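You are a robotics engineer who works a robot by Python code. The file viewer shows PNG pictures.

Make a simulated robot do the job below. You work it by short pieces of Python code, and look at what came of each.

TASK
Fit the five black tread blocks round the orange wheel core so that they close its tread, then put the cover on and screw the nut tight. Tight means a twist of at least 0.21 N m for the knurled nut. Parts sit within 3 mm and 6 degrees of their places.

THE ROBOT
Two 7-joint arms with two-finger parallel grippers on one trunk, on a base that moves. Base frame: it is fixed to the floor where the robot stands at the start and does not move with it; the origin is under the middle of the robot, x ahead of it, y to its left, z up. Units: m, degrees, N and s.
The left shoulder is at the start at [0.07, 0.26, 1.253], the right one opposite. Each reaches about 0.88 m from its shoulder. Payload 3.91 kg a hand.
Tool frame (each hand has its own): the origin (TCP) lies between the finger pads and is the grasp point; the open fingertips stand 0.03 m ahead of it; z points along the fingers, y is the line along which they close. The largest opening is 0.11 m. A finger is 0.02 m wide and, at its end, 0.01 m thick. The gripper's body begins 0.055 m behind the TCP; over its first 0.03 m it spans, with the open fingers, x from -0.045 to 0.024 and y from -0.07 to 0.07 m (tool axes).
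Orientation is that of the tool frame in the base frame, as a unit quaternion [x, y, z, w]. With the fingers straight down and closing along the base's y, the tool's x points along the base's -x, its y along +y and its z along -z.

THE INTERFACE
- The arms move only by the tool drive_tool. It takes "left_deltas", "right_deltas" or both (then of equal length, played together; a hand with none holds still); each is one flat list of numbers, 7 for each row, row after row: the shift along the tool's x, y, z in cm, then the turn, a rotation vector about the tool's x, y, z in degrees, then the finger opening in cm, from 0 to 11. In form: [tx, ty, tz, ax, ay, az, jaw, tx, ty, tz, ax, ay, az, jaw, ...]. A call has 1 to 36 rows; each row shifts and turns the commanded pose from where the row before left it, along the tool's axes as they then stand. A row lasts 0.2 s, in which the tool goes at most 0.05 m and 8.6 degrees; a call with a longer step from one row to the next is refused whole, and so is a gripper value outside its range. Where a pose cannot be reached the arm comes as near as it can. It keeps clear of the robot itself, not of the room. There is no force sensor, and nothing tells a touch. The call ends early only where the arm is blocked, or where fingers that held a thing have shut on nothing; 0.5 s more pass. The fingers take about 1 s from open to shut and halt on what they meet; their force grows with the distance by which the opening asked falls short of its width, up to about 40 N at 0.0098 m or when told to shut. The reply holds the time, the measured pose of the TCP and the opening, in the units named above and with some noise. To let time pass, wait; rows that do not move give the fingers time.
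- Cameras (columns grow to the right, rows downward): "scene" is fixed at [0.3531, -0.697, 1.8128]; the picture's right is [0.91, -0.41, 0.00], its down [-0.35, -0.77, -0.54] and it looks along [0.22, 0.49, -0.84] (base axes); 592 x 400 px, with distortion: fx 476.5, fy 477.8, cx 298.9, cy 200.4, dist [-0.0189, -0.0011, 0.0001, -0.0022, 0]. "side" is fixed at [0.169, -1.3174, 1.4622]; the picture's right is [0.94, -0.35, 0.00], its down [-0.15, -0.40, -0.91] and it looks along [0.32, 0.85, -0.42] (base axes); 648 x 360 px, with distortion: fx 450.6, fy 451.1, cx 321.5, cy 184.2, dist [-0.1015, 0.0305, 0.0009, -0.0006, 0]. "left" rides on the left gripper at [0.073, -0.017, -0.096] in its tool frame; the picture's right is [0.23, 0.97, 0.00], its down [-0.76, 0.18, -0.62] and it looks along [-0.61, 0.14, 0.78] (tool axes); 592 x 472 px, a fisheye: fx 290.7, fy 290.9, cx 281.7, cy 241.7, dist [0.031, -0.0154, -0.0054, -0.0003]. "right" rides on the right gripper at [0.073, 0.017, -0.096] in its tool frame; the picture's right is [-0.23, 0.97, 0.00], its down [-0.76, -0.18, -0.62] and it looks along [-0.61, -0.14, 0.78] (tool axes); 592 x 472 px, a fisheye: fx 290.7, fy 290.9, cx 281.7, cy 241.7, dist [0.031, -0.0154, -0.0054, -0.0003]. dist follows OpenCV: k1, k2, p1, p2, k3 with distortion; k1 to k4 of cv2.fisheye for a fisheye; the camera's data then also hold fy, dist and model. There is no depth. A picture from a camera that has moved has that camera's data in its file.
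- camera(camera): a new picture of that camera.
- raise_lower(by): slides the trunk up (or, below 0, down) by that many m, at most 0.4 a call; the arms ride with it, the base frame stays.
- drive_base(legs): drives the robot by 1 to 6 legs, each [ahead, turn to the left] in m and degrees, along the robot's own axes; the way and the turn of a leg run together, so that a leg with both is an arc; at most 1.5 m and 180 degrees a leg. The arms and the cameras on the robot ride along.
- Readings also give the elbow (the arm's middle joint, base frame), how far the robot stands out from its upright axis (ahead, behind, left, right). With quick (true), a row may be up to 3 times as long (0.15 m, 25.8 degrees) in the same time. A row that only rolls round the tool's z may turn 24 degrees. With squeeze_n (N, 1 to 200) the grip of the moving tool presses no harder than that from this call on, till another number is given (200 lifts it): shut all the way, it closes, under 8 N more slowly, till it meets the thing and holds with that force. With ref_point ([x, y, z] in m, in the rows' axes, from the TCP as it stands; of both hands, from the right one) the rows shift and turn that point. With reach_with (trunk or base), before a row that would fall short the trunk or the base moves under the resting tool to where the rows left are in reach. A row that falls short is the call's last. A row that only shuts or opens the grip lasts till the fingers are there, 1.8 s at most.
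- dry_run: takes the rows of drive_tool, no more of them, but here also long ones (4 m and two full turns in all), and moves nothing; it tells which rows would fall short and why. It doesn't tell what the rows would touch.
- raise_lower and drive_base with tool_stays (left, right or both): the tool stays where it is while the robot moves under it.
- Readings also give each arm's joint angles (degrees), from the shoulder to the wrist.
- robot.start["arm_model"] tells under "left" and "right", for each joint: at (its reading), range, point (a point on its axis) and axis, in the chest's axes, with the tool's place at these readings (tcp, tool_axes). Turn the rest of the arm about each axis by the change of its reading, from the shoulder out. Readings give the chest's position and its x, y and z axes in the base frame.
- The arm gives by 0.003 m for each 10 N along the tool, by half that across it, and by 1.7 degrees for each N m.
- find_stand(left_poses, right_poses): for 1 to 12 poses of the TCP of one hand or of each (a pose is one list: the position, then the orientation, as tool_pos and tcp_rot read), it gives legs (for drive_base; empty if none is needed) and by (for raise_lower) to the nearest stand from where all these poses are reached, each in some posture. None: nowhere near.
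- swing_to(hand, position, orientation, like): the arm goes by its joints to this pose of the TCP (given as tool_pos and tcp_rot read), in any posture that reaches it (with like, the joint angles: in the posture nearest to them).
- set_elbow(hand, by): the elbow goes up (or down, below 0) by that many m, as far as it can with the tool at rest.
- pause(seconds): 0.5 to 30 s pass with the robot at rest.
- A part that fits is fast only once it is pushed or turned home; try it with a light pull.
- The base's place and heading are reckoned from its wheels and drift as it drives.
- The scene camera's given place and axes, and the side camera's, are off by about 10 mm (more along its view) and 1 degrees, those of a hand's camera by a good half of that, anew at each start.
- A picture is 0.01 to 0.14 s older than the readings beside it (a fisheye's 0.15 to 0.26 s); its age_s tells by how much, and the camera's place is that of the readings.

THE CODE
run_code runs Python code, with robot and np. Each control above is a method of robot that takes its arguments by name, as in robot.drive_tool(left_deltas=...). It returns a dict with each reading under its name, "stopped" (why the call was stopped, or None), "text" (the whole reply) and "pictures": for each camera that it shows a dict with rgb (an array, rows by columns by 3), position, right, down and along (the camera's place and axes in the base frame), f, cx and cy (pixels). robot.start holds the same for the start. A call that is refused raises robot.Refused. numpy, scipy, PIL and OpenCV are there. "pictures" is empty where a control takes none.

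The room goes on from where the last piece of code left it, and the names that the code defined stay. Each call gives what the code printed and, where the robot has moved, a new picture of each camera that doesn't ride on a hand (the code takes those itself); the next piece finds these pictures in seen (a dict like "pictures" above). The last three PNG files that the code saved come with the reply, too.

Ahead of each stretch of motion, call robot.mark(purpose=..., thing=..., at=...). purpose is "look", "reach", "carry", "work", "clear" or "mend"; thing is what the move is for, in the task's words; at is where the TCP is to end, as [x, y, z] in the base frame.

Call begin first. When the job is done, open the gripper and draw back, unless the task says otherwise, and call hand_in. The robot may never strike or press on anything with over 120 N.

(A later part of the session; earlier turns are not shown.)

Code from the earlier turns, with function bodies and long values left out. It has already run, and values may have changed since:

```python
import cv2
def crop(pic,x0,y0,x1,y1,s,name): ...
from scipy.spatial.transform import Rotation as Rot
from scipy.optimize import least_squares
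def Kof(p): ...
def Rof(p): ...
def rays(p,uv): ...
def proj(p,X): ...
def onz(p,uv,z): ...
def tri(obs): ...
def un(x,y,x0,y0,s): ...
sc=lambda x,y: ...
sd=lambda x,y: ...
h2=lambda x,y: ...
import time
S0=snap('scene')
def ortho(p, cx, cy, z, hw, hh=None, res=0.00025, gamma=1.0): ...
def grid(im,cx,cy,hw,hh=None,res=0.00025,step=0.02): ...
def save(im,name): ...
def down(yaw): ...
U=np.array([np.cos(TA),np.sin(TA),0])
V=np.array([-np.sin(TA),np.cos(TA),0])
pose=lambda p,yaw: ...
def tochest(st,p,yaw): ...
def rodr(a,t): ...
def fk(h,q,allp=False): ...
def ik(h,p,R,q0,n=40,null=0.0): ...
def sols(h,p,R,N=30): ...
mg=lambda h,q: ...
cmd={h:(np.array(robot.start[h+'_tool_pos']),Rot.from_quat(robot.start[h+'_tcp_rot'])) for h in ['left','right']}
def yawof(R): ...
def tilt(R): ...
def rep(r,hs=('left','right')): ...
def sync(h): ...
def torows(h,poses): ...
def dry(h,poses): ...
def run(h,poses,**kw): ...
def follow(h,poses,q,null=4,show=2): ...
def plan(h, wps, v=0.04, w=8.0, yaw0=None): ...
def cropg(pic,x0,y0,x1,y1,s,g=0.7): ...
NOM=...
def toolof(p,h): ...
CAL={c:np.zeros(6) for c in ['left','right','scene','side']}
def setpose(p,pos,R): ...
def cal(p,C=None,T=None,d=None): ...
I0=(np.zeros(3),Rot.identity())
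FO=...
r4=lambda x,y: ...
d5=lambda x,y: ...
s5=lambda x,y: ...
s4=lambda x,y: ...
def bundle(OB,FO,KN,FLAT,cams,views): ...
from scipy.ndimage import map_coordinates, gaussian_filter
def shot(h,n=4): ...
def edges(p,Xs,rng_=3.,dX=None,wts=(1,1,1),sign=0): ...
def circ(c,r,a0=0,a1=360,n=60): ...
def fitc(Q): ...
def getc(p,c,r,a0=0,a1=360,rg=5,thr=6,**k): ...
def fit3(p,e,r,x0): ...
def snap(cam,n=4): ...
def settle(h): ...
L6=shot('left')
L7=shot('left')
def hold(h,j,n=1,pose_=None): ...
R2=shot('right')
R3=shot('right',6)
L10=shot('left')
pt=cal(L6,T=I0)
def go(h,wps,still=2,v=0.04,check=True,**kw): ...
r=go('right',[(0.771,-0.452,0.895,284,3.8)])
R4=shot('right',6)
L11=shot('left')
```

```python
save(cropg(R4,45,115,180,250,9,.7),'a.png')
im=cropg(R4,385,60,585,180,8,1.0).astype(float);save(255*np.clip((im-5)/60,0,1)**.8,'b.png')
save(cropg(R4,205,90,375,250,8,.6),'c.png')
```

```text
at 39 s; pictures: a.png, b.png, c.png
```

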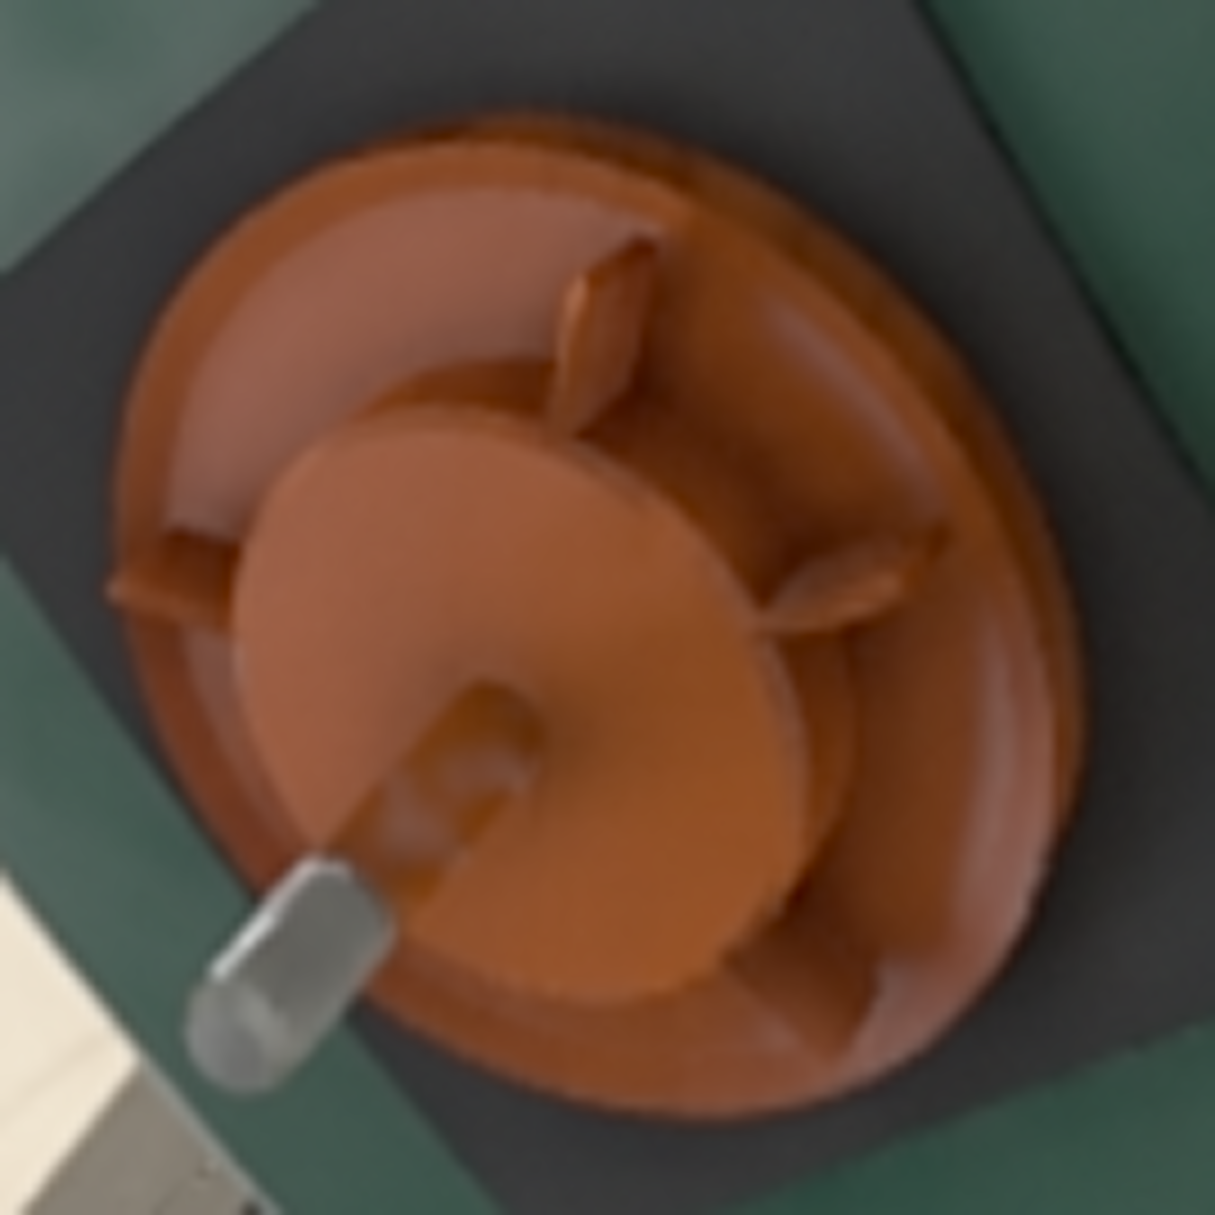

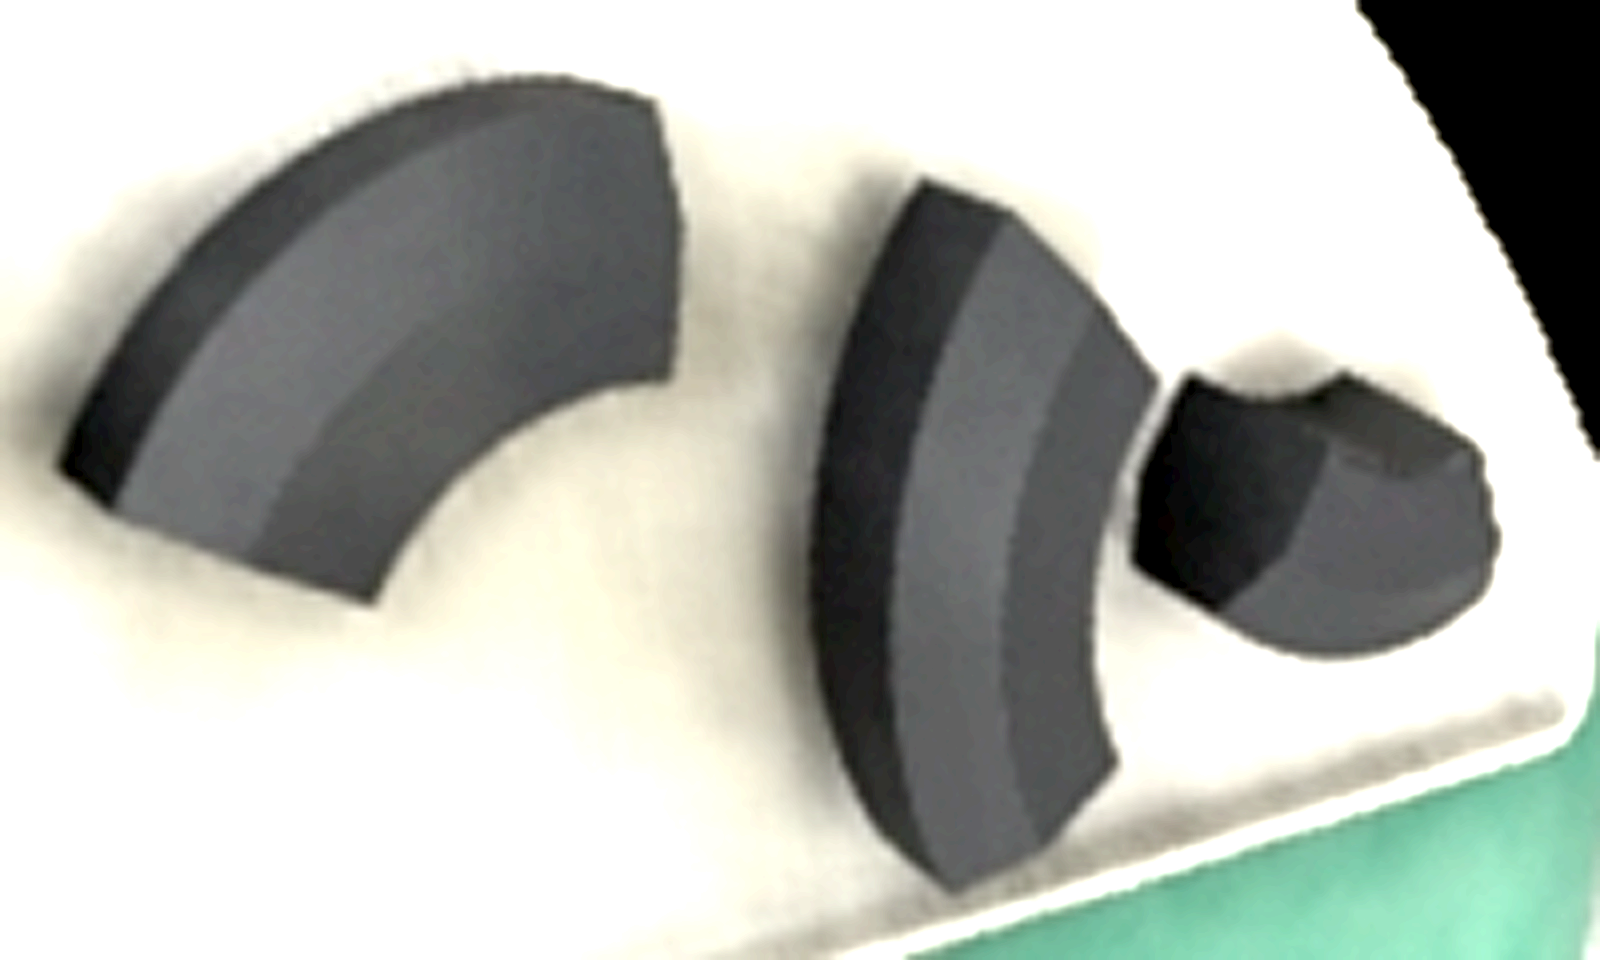

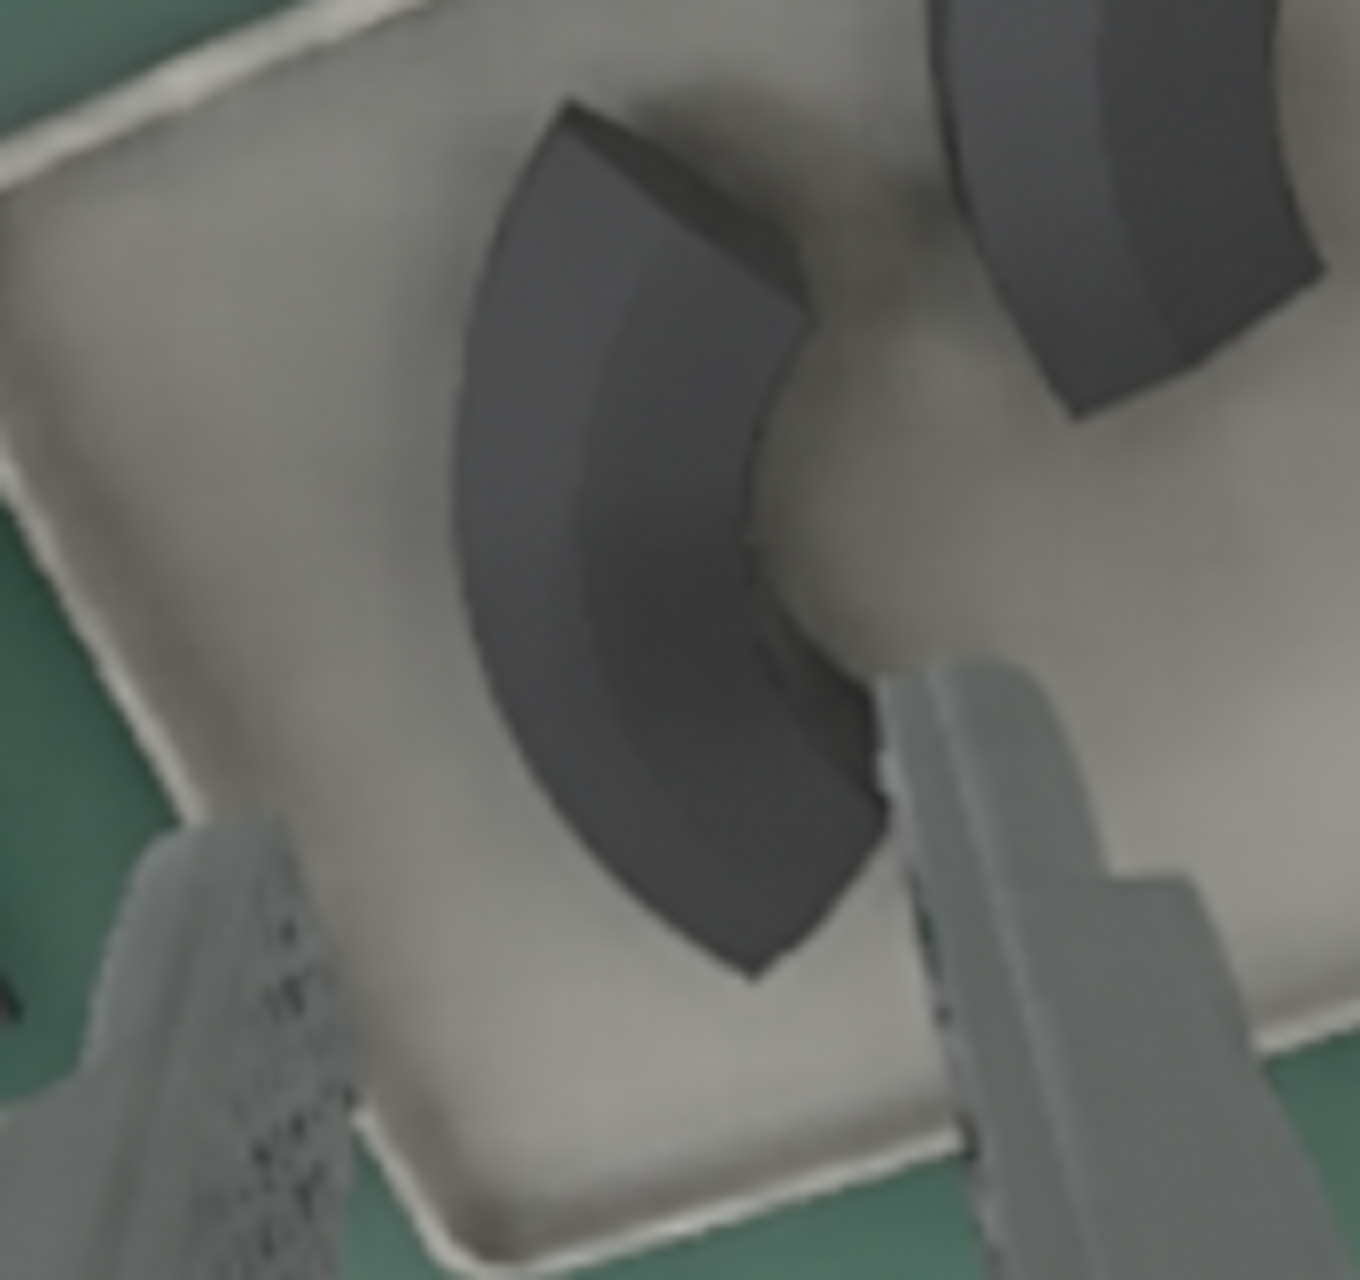

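```python
from scipy.ndimage import spline_filter
M=dict(ri=.031,rm=.042,ro=.054,H=.018,ch=.003,gap=.0015,zt=.803,
 mx=.635,my=-.4705,ma=21.8,ms=.1225,mz=.801,cx=.633,cy=-.470,cR=.0495,cz0=.801,cz1=.810)
for k,v in dict(A=(.811,-.4425,194,95),B=(.847,-.400,197,50),C=(.897,-.426,136,72),D=(.971,-.398,187,83),E=(.976,-.352,291,61)).items():
    M.update({k+'x':v[0],k+'y':v[1],k+'a':v[2],k+'w':v[3]})
def prof(M):
    return np.array([[M['ri'],0],[M['rm'],0],[M['ro'],M['ch']],[M['ro'],M['H']-M['ch']],[M['rm'],M['H']],[M['ri'],M['H']]])
def bgrid(M,k,n=17):   # local: x = radial at mid-angle, origin at arc centre, z=0 bottom
    pr=prof(M);ha=np.radians(M[k+'w']/2)-np.arcsin(M['gap']/pr[:,0]);a=ha[:,None]*np.linspace(-1,1,n)
    return np.stack([pr[:,:1]*np.cos(a),pr[:,:1]*np.sin(a),pr[:,1:]+0*a],-1)
def bworld(M,k,G):
    R=Rot.from_rotvec([M.get(k+'rx',0),M.get(k+'ry',0),0],degrees=True);c=np.array([.04,0,.009])
    X=R.apply(G.reshape(-1,3)-c)+c
    return (Rot.from_euler('z',M[k+'a'],degrees=True).apply(X)+[M[k+'x'],M[k+'y'],M.get(k+'z',M['zt'])]).reshape(G.shape)
def bsamples(M,k):
    G=bworld(M,k,bgrid(M,k));X=[G[:,1:-1].reshape(-1,3)];T=[(G[:,2:]-G[:,:-2]).reshape(-1,3)]
    for e in (0,-1):
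        a=G[:,e];b=np.roll(a,-1,0)
        for t in (.25,.5,.75):X.append(a+(b-a)*t);T.append(b-a)
    return np.concatenate(X),np.concatenate(T)
def bhulls(M,k):
    G=bworld(M,k,bgrid(M,k,33));return [G[:,i:i+2].reshape(-1,3) for i in range(32)]
def matc(M):
    a=np.radians(M['ma']+45+90*np.arange(4));return np.c_[M['mx']+M['ms']/2**.5*np.cos(a),M['my']+M['ms']/2**.5*np.sin(a),np.full(4,M['mz'])]
def csamp(c,r,n=48):
    X=circ(c,r,0,360-360/n,n);d=X-c;return X,np.c_[-d[:,1],d[:,0],d[:,2]]
def samples(M,o):
    if o=='mat':
        a=matc(M);b=np.roll(a,-1,0);t=np.linspace(.05,.95,12);return np.concatenate([a+(b-a)*x for x in t]),np.concatenate([b-a for x in t])
    if o=='core':
        s=[csamp(np.array([M['cx'],M['cy'],M[z]]),M['cR']) for z in('cz0','cz1')];return np.r_[s[0][0],s[1][0]],np.r_[s[0][1],s[1][1]]
    return bsamples(M,o)
def hulls(M,o):
    if o=='core':return [samples(M,o)[0]]
    if o=='stud':return [np.r_[circ([M['cx'],M['cy'],.82],.005,n=12),circ([M['cx'],M['cy'],.867],.006,n=12)]]
    if o=='hub':return [np.r_[circ([M['cx'],M['cy'],.806],.03,n=40),circ([M['cx'],M['cy'],.817],.03,n=40)]]
    return bhulls(M,o)
def fingerhulls(T,w):
    tp,tR=T;out=[]
    for s in (-1,1):
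        for z0,z1,th in [(.03,.004,.0098),(.004,-.02,.014),(-.02,-.04,.014),(-.04,-.055,.015)]:
            out.append(tp+tR.apply([[x,s*(w/2+y),z] for x in(-.01,.01) for y in(0,th) for z in(z0,z1)]))
    return out
SS=6
def rmask(pc,hl):
    H_,W_=pc['rgb'].shape[:2];m=np.zeros((H_*SS,W_*SS),np.uint8)
    for X in hl:
        uv=((proj(pc,X)+.5)*SS-.5)*8;cv2.fillConvexPoly(m,cv2.convexHull(np.round(uv).astype(np.int32)),1,shift=3)
    return m
def mat_(m,uv):
    ij=np.round((uv+.5)*SS-.5).astype(int);return m[np.clip(ij[:,1],0,m.shape[0]-1),np.clip(ij[:,0],0,m.shape[1]-1)]>0
def inview(p,uv):
    ok=(uv[:,0]>4)&(uv[:,1]>4)&(uv[:,0]<p['rgb'].shape[1]-5)&(uv[:,1]<p['rgb'].shape[0]-5)
    if p['model']=='fisheye':
        ok&=np.hypot(uv[:,0]-p['cx'],uv[:,1]-p['cy'])<318
        ok&=uv[:,1]<(np.interp(uv[:,0],[90,470,520],[310,250,320]) if p['cam']=='right' else np.interp(uv[:,0],[30,75,490],[330,263,318]))
    return ok
def measure(p,pc,M,o,occ=(),rg=3.,thr=None,extra=()):
    X,T=samples(M,o);T=T/np.linalg.norm(T,axis=1)[:,None];uv=proj(pc,X);t=proj(pc,X+T*1e-4)-uv;tn=np.linalg.norm(t,axis=1)
    n=np.c_[t[:,1],-t[:,0]]/tn[:,None];ok=inview(p,uv)&(tn>0.3*np.median(tn))
    if o=='mat':
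        n*=np.sign(((uv-proj(pc,[M['mx'],M['my'],M['mz']]))*n).sum(1))[:,None]
    else:
        m=rmask(pc,hulls(M,o));a=mat_(m,uv+.3*n);b=mat_(m,uv-.3*n);ok&=a!=b;n[a]*=-1;ok&=~mat_(m,uv+2*n)
    hl=[h for q in occ if q!=o for h in hulls(M,q)]+list(extra)
    if p['cam'] in NOM and 'w' in p:hl+=fingerhulls(pc.get('Tuse',p['T']),p['w'])
    m=rmask(pc,hl)
    for d in(-2,0,2):ok&=~mat_(m,uv+d*n)
    if 'spl' not in p:p['spl']=[spline_filter(p['rgb'][...,c].astype(float),3) for c in range(3)]
    idx=np.where(ok)[0];uv=uv[idx];n=n[idx]
    s=np.arange(-rg-.5,rg+.51,0.05);Q=uv[:,None]+s[None,:,None]*n[:,None]
    wt={'mat':(-1,1,0),'core':(-1,0,1)}.get(o,(.7,.3,0))
    I=sum(w_*map_coordinates(p['spl'][c],[Q[...,1],Q[...,0]],order=3,mode='mirror',prefilter=False) for c,w_ in enumerate(wt) if w_)
    G=I[:,20:]-I[:,:-20];ss=s[10:-10]
    if len(idx)==0:return idx,uv,n
    k=G.argmax(1);g=(G.max(1)>(thr or 4))&(k>0)&(k<len(ss)-1)
    return idx[g],(uv+ss[k][:,None]*n)[g],n[g]
def vcal(p,M):
    C={c:np.array([M.get(c+str(i),CAL[c][i]) for i in range(6)]) for c in CAL}
    d=np.array([M.get(p.get('name','')+'d'+str(i),0) for i in range(6)]);return cal(p,C,d=d if p['cam'] in NOM else None)
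def fitM(M,views,free,prior={},rgs=(5,2.5,1.5),extra=None,verbose=True):
    # views: list of (pic, objects, occluders[, extra hulls])
    M=dict(M)
    for k in free:M.setdefault(k,0.)
    for rg in rgs:
        ms=[]
        for v in views:
            p=v[0];pc=vcal(p,M);ms.append([(o,)+measure(p,pc,M,o,v[2] if o!='core' else [q for q in v[2] if q!='core'],rg,extra=v[3] if len(v)>3 else ()) for o in v[1]])
        def f(x):
            m=dict(M);m.update(zip(free,x));S={o:samples(m,o)[0] for o in {o for v in views for o in v[1]}};r=[]
            for v,mm in zip(views,ms):
                pc=vcal(v[0],m)
                for o,idx,uv,n in mm:
                    if len(idx):r.append((((proj(pc,S[o][idx])-uv)*n).sum(1)+m.get('eb',0)*(len(o)==1))/0.3)
            r.append([(m[k]-a)/s for k,(a,s) in prior.items()])
            if extra:r.append(extra(m))
            return np.concatenate(r)
        s=least_squares(f,[M[k] for k in free],loss='cauchy',f_scale=1.5,x_scale='jac',max_nfev=15);M.update(zip(free,s.x))
    if verbose:
        sd_=np.sqrt(np.diag(np.linalg.pinv(s.jac.T@s.jac,1e-15)))
        print('n',[[len(a[1]) for a in mm] for mm in ms],'med px %.3f'%(np.median(np.abs(s.fun))*.3));print('; '.join('%s %.4f(%.4f)'%(k,M[k],e) for k,e in zip(free,sd_)))
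    return M
def overlay(p,M,objs,box,s,g=.6,curves=()):
    pc=vcal(p,M);im=cropg(p,*box,s,g);cs=list(curves)
    for o in objs:
        if o=='mat':a=matc(M);cs+=[np.linspace(a[i],a[i-1],12) for i in range(4)]
        elif o=='core':cs+=[circ([M['cx'],M['cy'],M[z]],M['cR']) for z in('cz0','cz1')]
        else:G=bworld(M,o,bgrid(M,o));cs+=list(G)+[G[[0,1,2,3,4,5,0],e] for e in(0,-1)]
    for X in cs:cv2.polylines(im,[np.round(((proj(pc,X)-box[:2]+.5)*s-.5)*8).astype(np.int32)],False,(0,255,255),1,cv2.LINE_AA,3)
    return im
R3['name']='R3';R4['name']='R4';L10['name']='L10'
save(overlay(R4,M,['mat','core',*'ABCDE'],(0,40,592,280),3),'a.png')
save(overlay(R3,M,['mat','core',*'ABCDE'],(100,0,450,220),4),'b.png')
save(overlay(L10,M,['mat','core',*'ABCDE'],(340,0,592,200),6),'c.png')
```

```text
at 39 s; pictures: a.png, b.png, c.png
```

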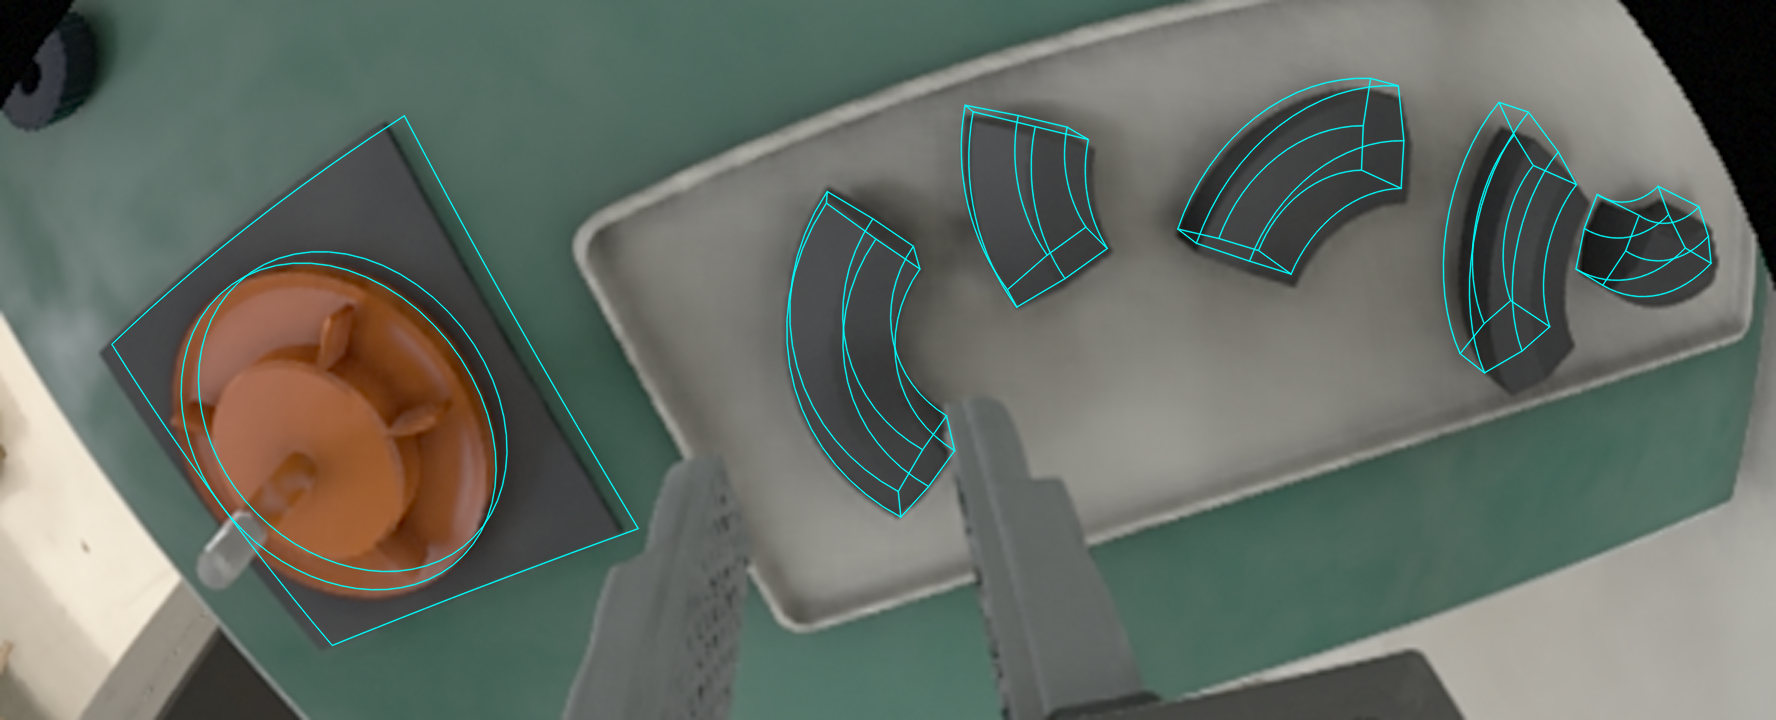

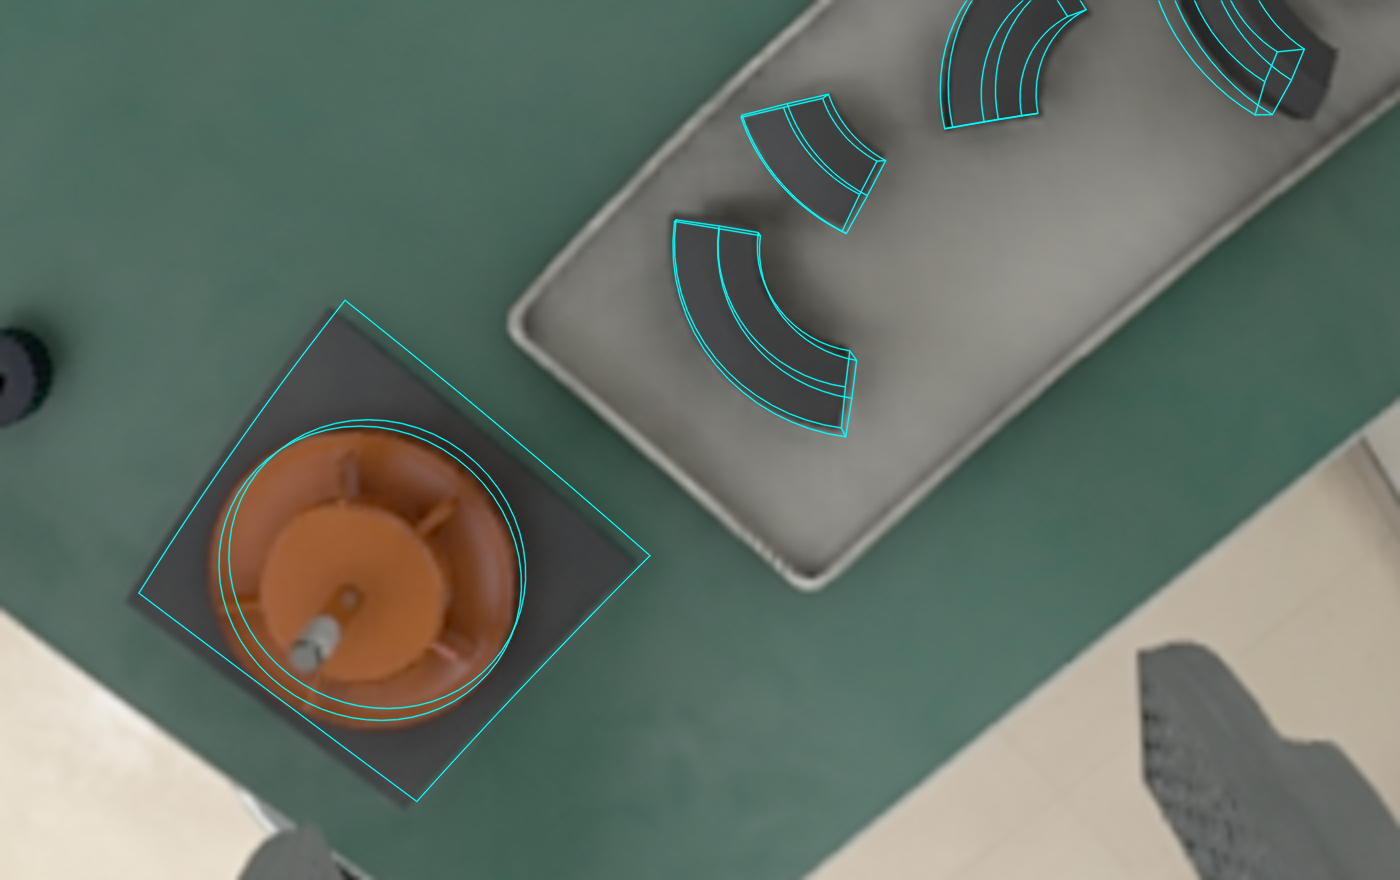

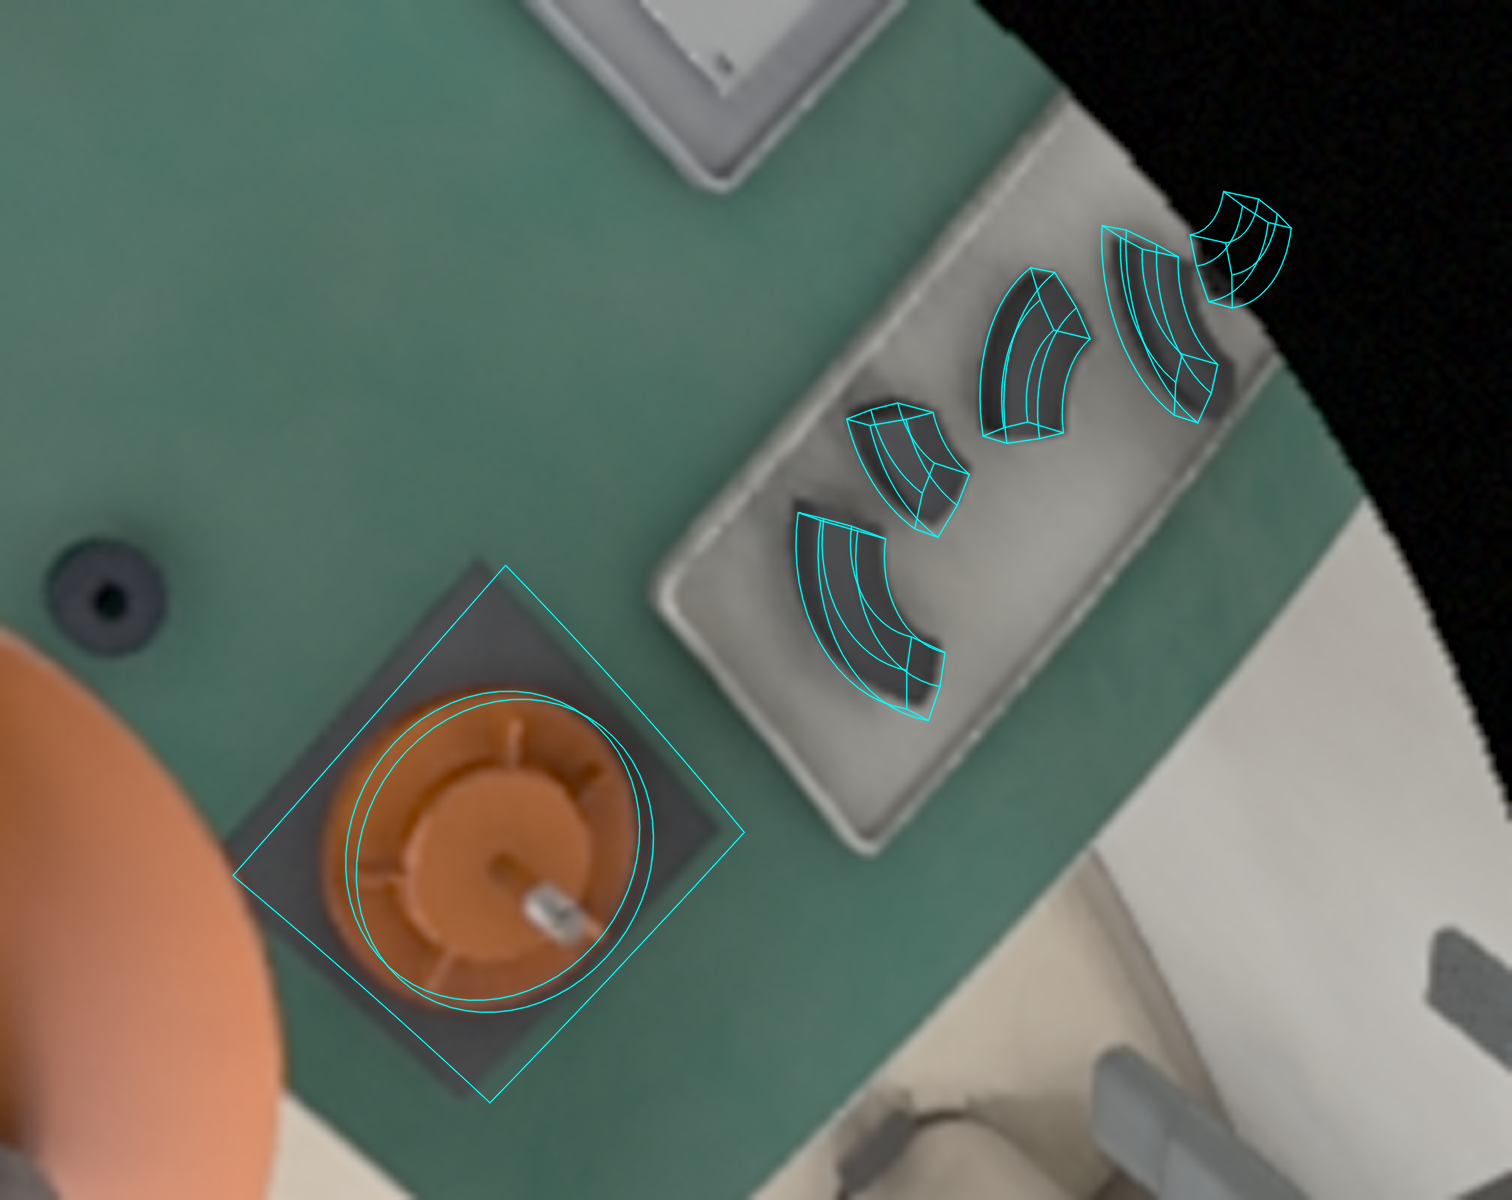

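```python
M.update(mx=.633,my=-.4735,cx=.630,cy=-.4735,Dx=.980,Dy=-.402,Ey=-.356,Cy=-.428)
FO+=[(R4,[.01,-.01875,.03],un(283,815,205,90,8)),(R4,[-.01,-.01875,.03],un(358,1095,205,90,8)),(R4,[.01,.01875,.03],un(873,678,205,90,8)),
 (L7,[.01,-.02725,.03],un(383,297,180,130,7)),(L7,[.01,.02725,.03],un(1178,445,180,130,7)),(L7,[-.01,.02725,.03],un(1098,668,180,130,7))]
def fingers(m):
    C={c:np.array([m.get(c+str(i),CAL[c][i]) for i in range(6)]) for c in CAL};r=[]
    for h in NOM:
        F=[f for f in FO if f[0]['cam']==h];X=np.array([f[1] for f in F]);X=X+np.sign(X)*[m.get('fx',0),m.get('fy',0),m.get('fz',0)]
        r.append(((proj(cal(F[0][0],C,T=I0),X)-[f[2] for f in F])/0.25).ravel())
    return np.concatenate(r)
def vprior(names,s=(.0005,.0008)): return {n+'d'+str(i):(0,s[i//3]) for n in names for i in range(6)}
camp={c+str(i):(0,(.004,.008)[i//3]) for c in NOM for i in range(6)}
for c in NOM:
    for i in range(6):M[c+str(i)]=CAL[c][i]
pri={**camp,**vprior(['R3','R4','L10']),'fx':(0,.0005),'fy':(0,.0005),'fz':(0,.0003),'eb':(0,.15),'rm':(.042,.001),'gap':(.0015,.001)}
covh=lambda p:[p['T'][0]+p['T'][1].apply(circ([0,0,.037],.054,n=24))]
free=[k for k in M if k not in pri]+list(pri)
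occ=['core','stud','hub',*'ABCDE']
t=time.time()
M1=fitM(M,[(R3,['mat','core',*'ABCD'],occ),(R4,['mat','core',*'ABCDE'],occ),(L10,['mat','core',*'ABC'],occ,covh(L10))],free,pri,rgs=(5,3,1.5,1.2),extra=fingers)
print(time.time()-t,fingers(M1).round(1)*.25,sum(M1[k+'w'] for k in 'ABCDE'))
save(overlay(R4,M1,['mat','core',*'ABCDE'],(0,40,592,280),3),'a.png')
save(overlay(R4,M1,[*'ABCDE'],(385,60,585,180),8),'b.png')
save(overlay(L10,M1,['mat','core',*'ABCDE'],(340,0,592,200),6),'c.png')
```

```text
code32:101: RuntimeWarning: invalid value encountered in sqrt
  sd_=np.sqrt(np.diag(np.linalg.pinv(s.jac.T@s.jac,1e-15)))
n [[11, 25, 28, 31, 34, 13], [2, 34, 32, 17, 26, 12, 15], [9, 10, 24, 28, 43]] med px 0.600
ri 0.0310(0.0013); ro 0.0540(0.0013); H 0.0180(0.0046); ch 0.0030(0.0043); zt 0.8030(0.0049); mx 0.6330(0.0000); my -0.4735(nan); ma 21.8000(nan); ms 0.1225(0.0000); mz 0.8010(nan); cx 0.6300(0.0011); cy -0.4735(0.0023); cR 0.0495(0.0004); cz0 0.8010(0.0029); cz1 0.8100(0.0033); Ax 0.8110(0.0017); Ay -0.4425(0.0014); Aa 194.0000(1.5361); Aw 95.0000(0.7681); Bx 0.8470(0.0017); By -0.4000(0.0012); Ba 197.0000(0.7116); Bw 50.0000(3.2056); Cx 0.8970(0.0017); Cy -0.4280(0.0014); Ca 136.0000(1.7954); Cw 72.0000(4.4981); Dx 0.9800(0.0026); Dy -0.4020(0.0020); Da 187.0000(3.1641); Dw 83.0000(1.5823); Ex 0.9760(0.0044); Ey -0.3560(0.0021); Ea 291.0000(0.0000); Ew 61.0000(0.0000); left0 -0.0056(0.0011); left1 -0.0007(0.0009); left2 0.0033(0.0015); left3 0.0009(0.0043); left4 0.0103(0.0067); left5 0.0186(0.0050); right0 0.0013(0.0017); right1 -0.0007(0.0009); right2 -0.0051(0.0020); right3 -0.0091(0.0048); right4 -0.0051(0.0043); right5 -0.0031(0.0058); R3d0 0.0000(0.0005); R3d1 0.0000(0.0005); R3d2 0.0000(0.0005); R3d3 0.0000(0.0008); R3d4 0.0000(0.0008); R3d5 0.0000(0.0008); R4d0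 0.0000(0.0005); R4d1 0.0000(0.0005); R4d2 0.0000(0.0005); R4d3 0.0000(0.0008); R4d4 0.0000(0.0008); R4d5 0.0000(0.0008); L10d0 0.0000(0.0005); L10d1 0.0000(0.0005); L10d2 0.0000(0.0005); L10d3 0.0000(0.0008); L10d4 0.0000(0.0008); L10d5 0.0000(0.0008); fx 0.0000(0.0004); fy 0.0000(0.0004); fz 0.0000(0.0003); eb 0.0000(0.1420); rm 0.0420(0.0010); gap 0.0015(0.0009)
1.5283126831054688 [ 0.55  -1.475  0.75  -0.025  0.175 -0.55  -0.675  1.55   0.525 -1.775  0.1    0.925 -0.25  -1.375 -1.55  -1.3    0.6   -1.7   -0.425 -0.75  -1.55
  0.525 -0.425 -1.5    0.6    0.15  -0.25  -0.775 -0.3    0.15   0.7   -2.125  2.275 -5.9   -0.675 -0.35 ] 361.0
at 39 s; pictures: a.png, b.png, c.png
```

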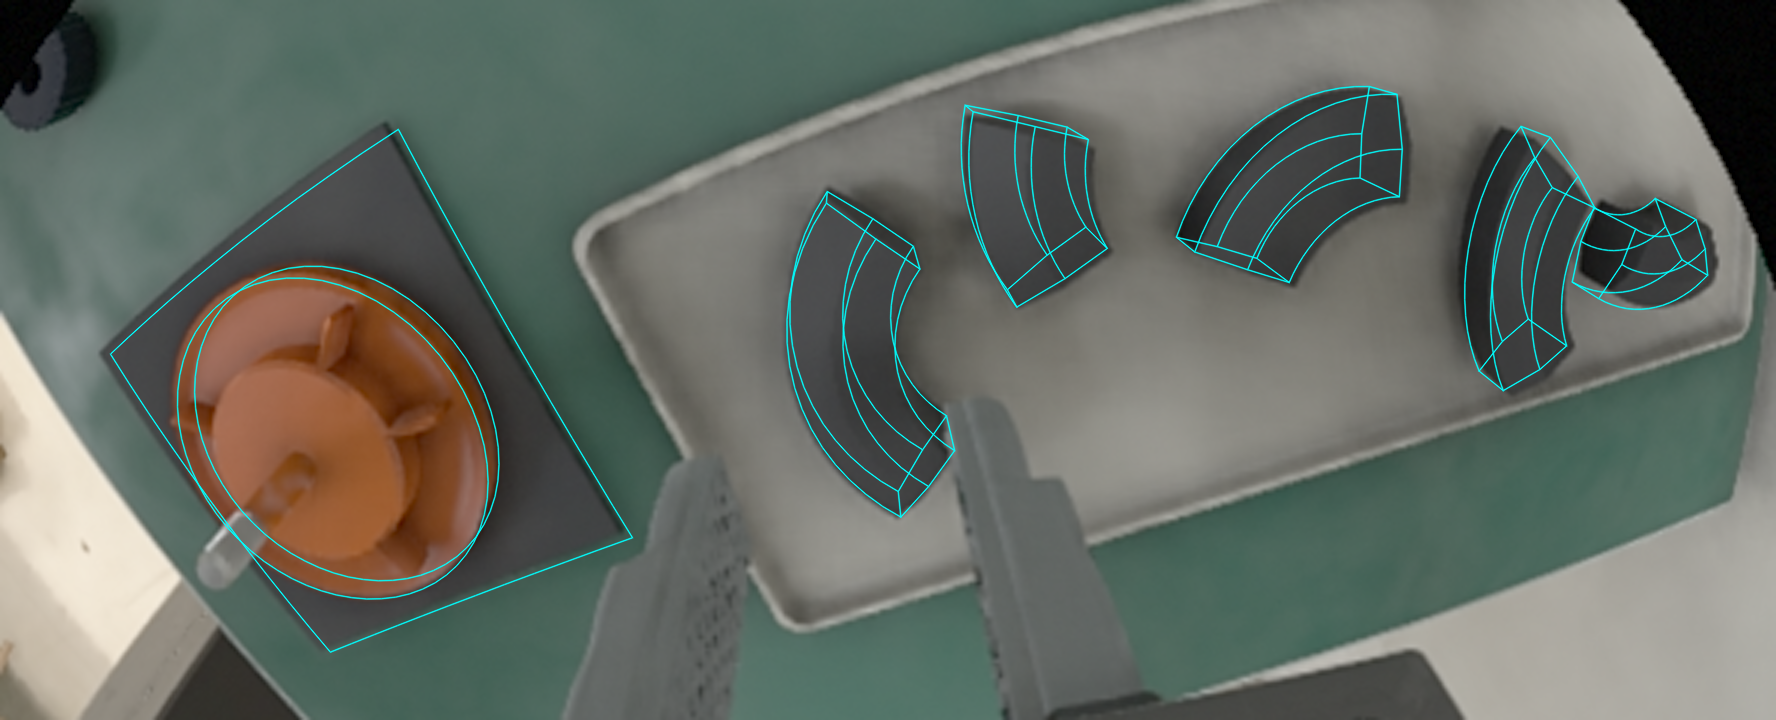

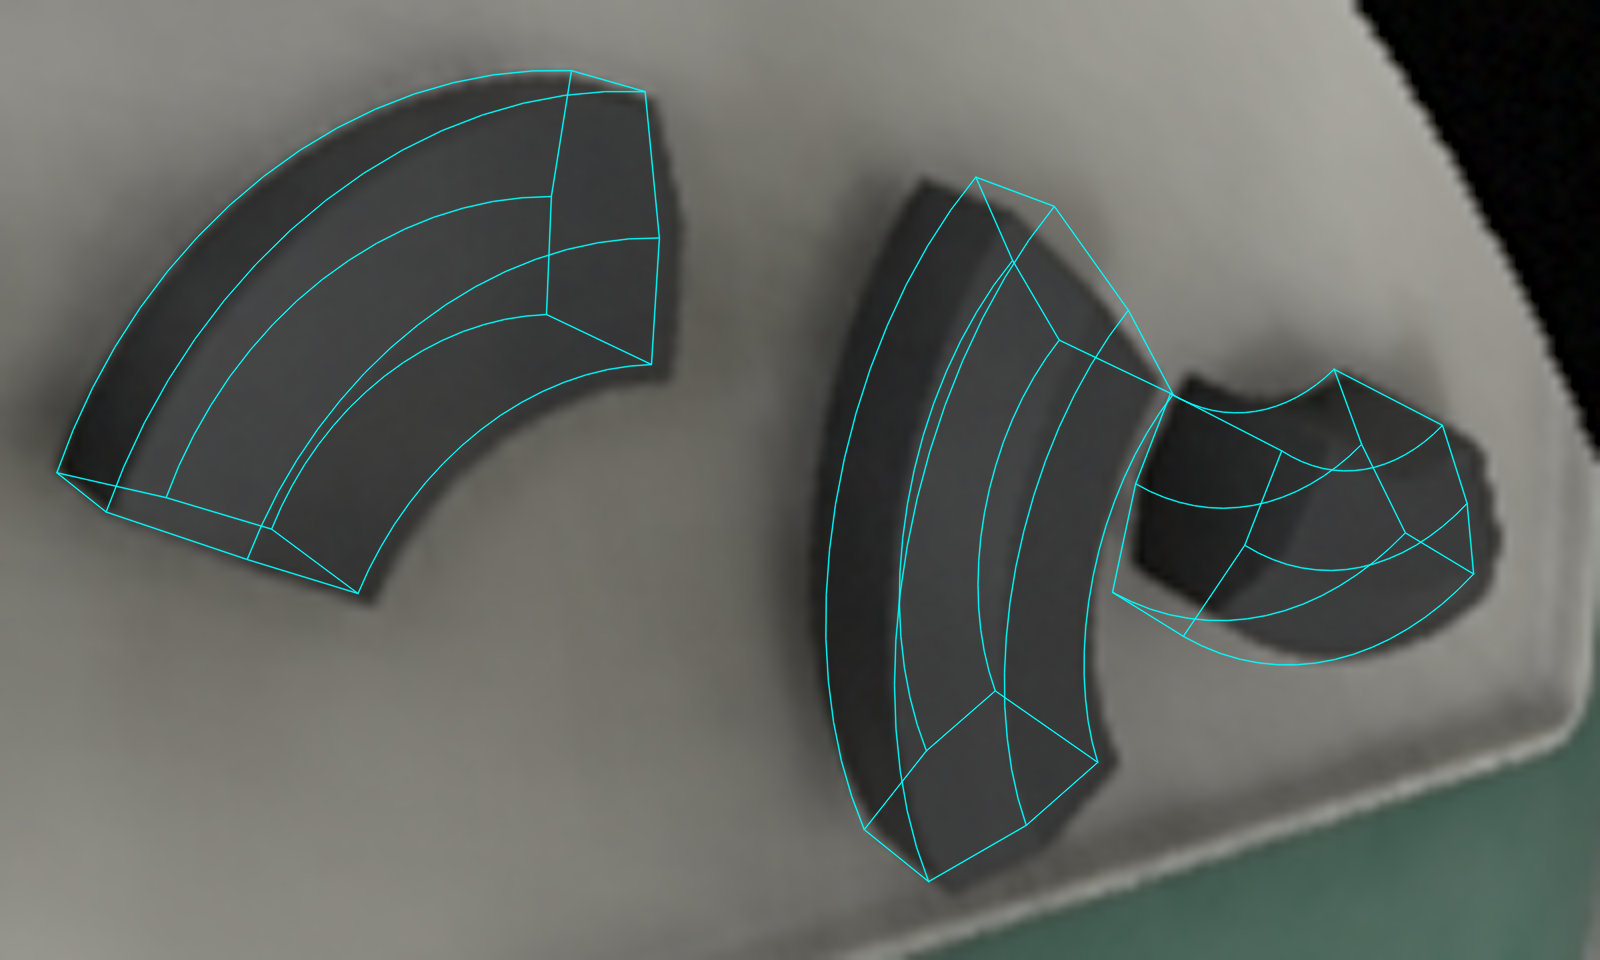

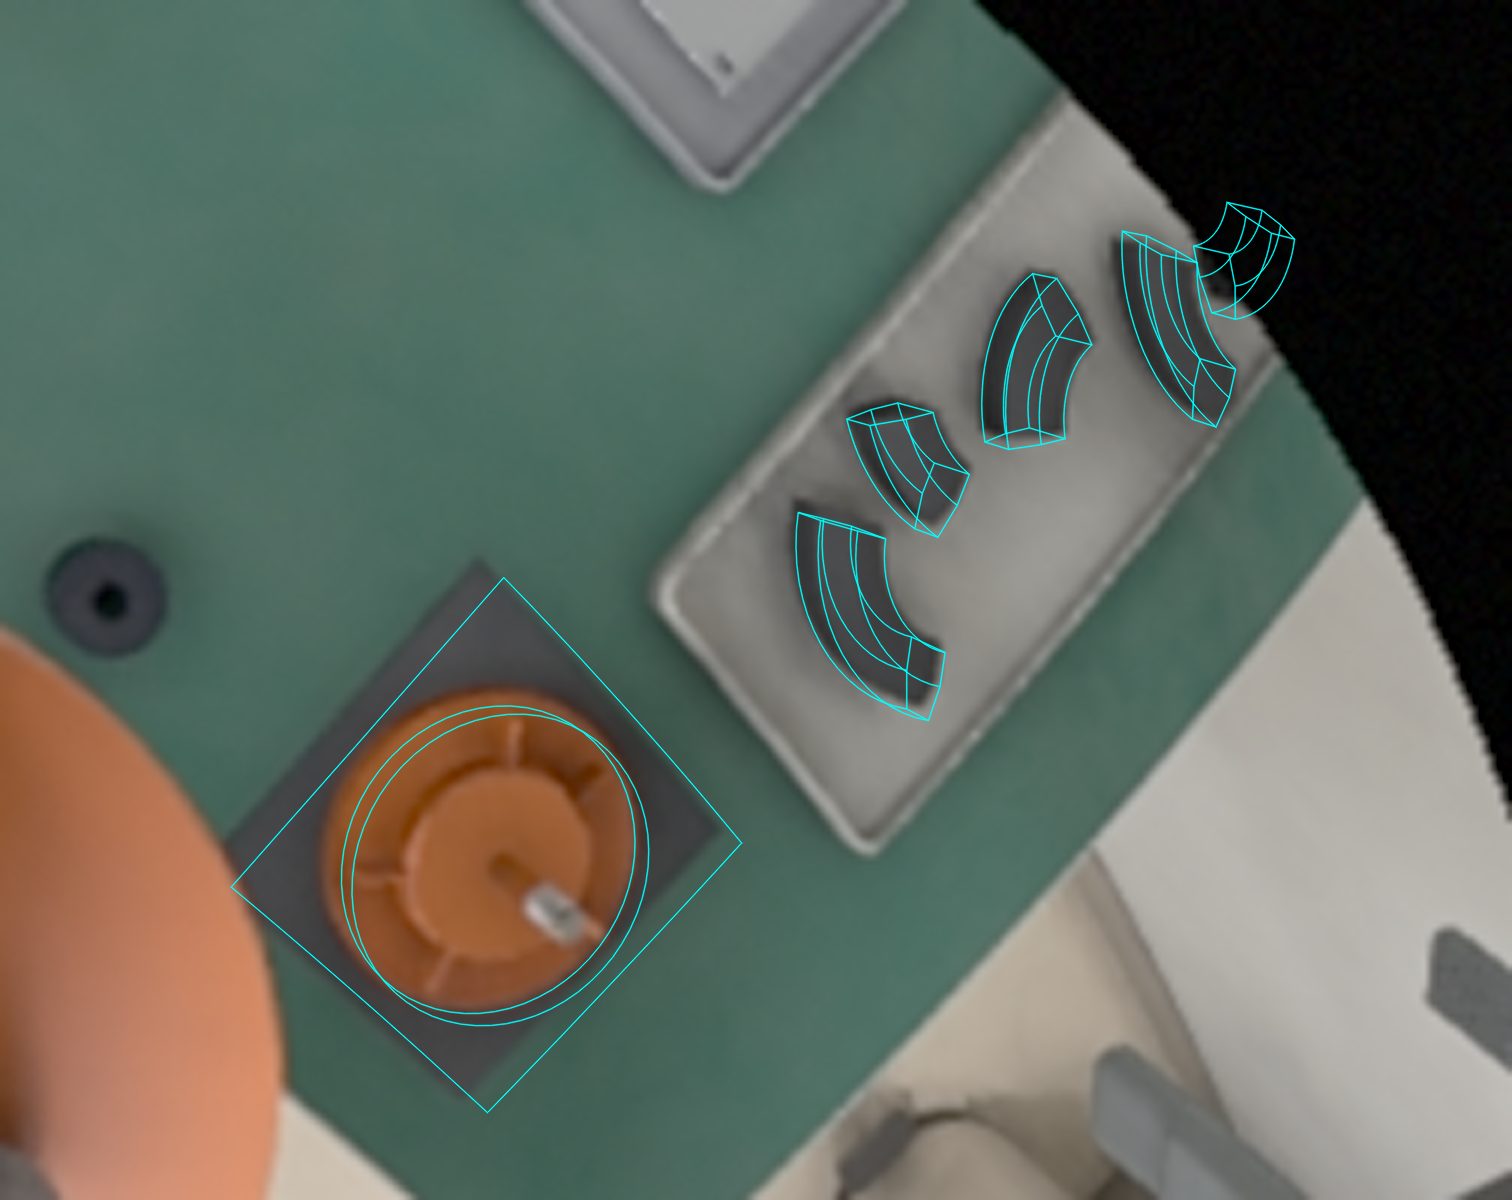

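```python
FO=[f for f in FO if not (f[0] is R4 and f[1][0]<0)]
def gn(f,x0,sc,c=1.5,n=6,nrob=None):
    x=np.array(x0,float)
    for it in range(n):
        r=f(x);J=np.array([(f(x+sc*1e-3*np.eye(len(x))[i])-r)/1e-3 for i in range(len(x))]).T
        d=np.zeros(len(x))
        for j in range(6):
            w=1/(1+((r+J@d)/c)**2)
            if nrob is not None:w[nrob:]=1
            A=J.T@(J*w[:,None]);d=-np.linalg.solve(A+0.01*np.eye(len(x)),J.T@(w*r))
        x=x+d*sc
        if np.abs(d).max()<0.01:break
    return x,np.sqrt(np.diag(np.linalg.inv(A+1e-4*np.eye(len(x)))))*sc,f(x)
def fitM(M,views,free,prior={},rgs=(5,2.5,1.5),extra=None,verbose=True):
    M=dict(M)
    for k in free:M.setdefault(k,0.)
    sc_=np.array([1. if (k[-1] in 'aw' or k in('eb',) or k[1:] in('rx','ry')) else 1e-3 for k in free])
    for rg in rgs:
        ms=[]
        for v in views:
            p=v[0];pc=vcal(p,M);ms.append([(o,)+measure(p,pc,M,o,v[2],rg,extra=v[3] if len(v)>3 else ()) for o in v[1]])
        def f(x):
            m=dict(M);m.update(zip(free,x));S={o:samples(m,o)[0] for o in {o for v in views for o in v[1]}};r=[]
            for v,mm in zip(views,ms):
                pc=vcal(v[0],m)
                for o,idx,uv,n in mm:
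                    if len(idx):r.append((((proj(pc,S[o][idx])-uv)*n).sum(1)+m.get('eb',0)*(len(o)==1))/0.3)
            if extra:r.append(extra(m))
            r.append([(m[k]-a)/s for k,(a,s) in prior.items()]+[0])
            return np.concatenate(r)
        x,sd_,res=gn(f,[M[k] for k in free],sc_,c=max(1.2,rg*1.5-1),n=3,nrob=-len(prior)-1);M.update(zip(free,x))
    if verbose:
        print('n',[[len(a[1]) for a in mm] for mm in ms],'med px %.3f'%(np.median(np.abs(res))*.3));print('; '.join('%s %.4f(%.4f)'%(k,M[k],e) for k,e in zip(free,sd_)))
    return M
t=time.time()
M1=fitM(M,[(R3,['mat','core',*'ABCD'],occ),(R4,['mat','core',*'ABCDE'],occ),(L10,['mat','core',*'ABC'],occ,covh(L10))],free,pri,rgs=(6,4,2,1.5),extra=fingers)
print(time.time()-t,fingers(M1).round(1)*.25,sum(M1[k+'w'] for k in 'ABCDE'))
save(overlay(R4,M1,['mat','core',*'ABCDE'],(0,40,592,280),3),'a.png')
save(overlay(R4,M1,[*'ABCDE'],(385,60,585,180),8),'b.png')
save(overlay(L10,M1,['mat','core',*'ABCDE'],(340,0,592,200),6),'c.png')
```

```text
n [[46, 52, 38, 43, 33, 23], [37, 48, 39, 48, 48, 46, 43], [37, 52, 53, 48, 48]] med px 0.115
ri 0.0304(0.0003); ro 0.0539(0.0003); H 0.0229(0.0002); ch 0.0047(0.0002); zt 0.8024(0.0009); mx 0.6292(0.0004); my -0.4714(0.0006); ma 21.5999(0.1063); ms 0.1253(0.0002); mz 0.7990(0.0009); cx 0.6291(0.0004); cy -0.4714(0.0005); cR 0.0502(0.0001); cz0 0.8017(0.0009); cz1 0.8086(0.0009); Ax 0.8111(0.0005); Ay -0.4417(0.0005); Aa 192.7258(0.1368); Aw 95.1967(0.5595); Bx 0.8480(0.0005); By -0.4004(0.0005); Ba 197.1057(0.1966); Bw 47.0682(0.5044); Cx 0.8972(0.0006); Cy -0.4288(0.0006); Ca 134.8402(0.1796); Cw 71.7896(0.5073); Dx 0.9773(0.0008); Dy -0.3987(0.0006); Da 194.6746(0.2335); Dw 84.0959(0.5497); Ex 0.9840(0.0009); Ey -0.3547(0.0006); Ea 285.2109(0.3397); Ew 60.6354(0.7178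); left0 -0.0043(0.0003); left1 -0.0023(0.0003); left2 0.0037(0.0005); left3 -0.0086(0.0015); left4 0.0018(0.0017); left5 0.0160(0.0012); right0 0.0019(0.0003); right1 -0.0008(0.0003); right2 -0.0055(0.0005); right3 -0.0134(0.0013); right4 -0.0082(0.0016); right5 0.0023(0.0015); R3d0 -0.0003(0.0004); R3d1 -0.0001(0.0004); R3d2 0.0002(0.0004); R3d3 -0.0003(0.0008); R3d4 0.0006(0.0007); R3d5 0.0011(0.0006); R4d0 0.0003(0.0004); R4d1 0.0002(0.0004); R4d2 -0.0001(0.0004); R4d3 0.0005(0.0008); R4d4 -0.0007(0.0007); R4d5 -0.0014(0.0006); L10d0 0.0000(0.0005); L10d1 -0.0001(0.0005); L10d2 -0.0001(0.0005); L10d3 0.0001(0.0008); L10d4 0.0001(0.0008); L10d5 0.0002(0.0008); fx -0.0006(0.0001); fy 0.0004(0.0001); fz 0.0000(0.0003); eb -0.0635(0.0410); rm 0.0440(0.0005); gap 0.0012(0.0002)
2.4860754013061523 [ 0.     0.125  0.3   -0.7    0.075  0.6   -0.025  0.525 -0.025 -0.25  -0.225  0.125  0.125  0.025 -0.525 -2.175  0.025 -0.2    0.075  0.7   -0.45
 -0.325 -0.35   0.275  0.05   0.05  -0.05  -0.35  -0.075 -1.575  0.325 -0.6    0.075  0.45 ] 358.7858853785364
at 39 s; pictures: a.png, b.png, c.png
```

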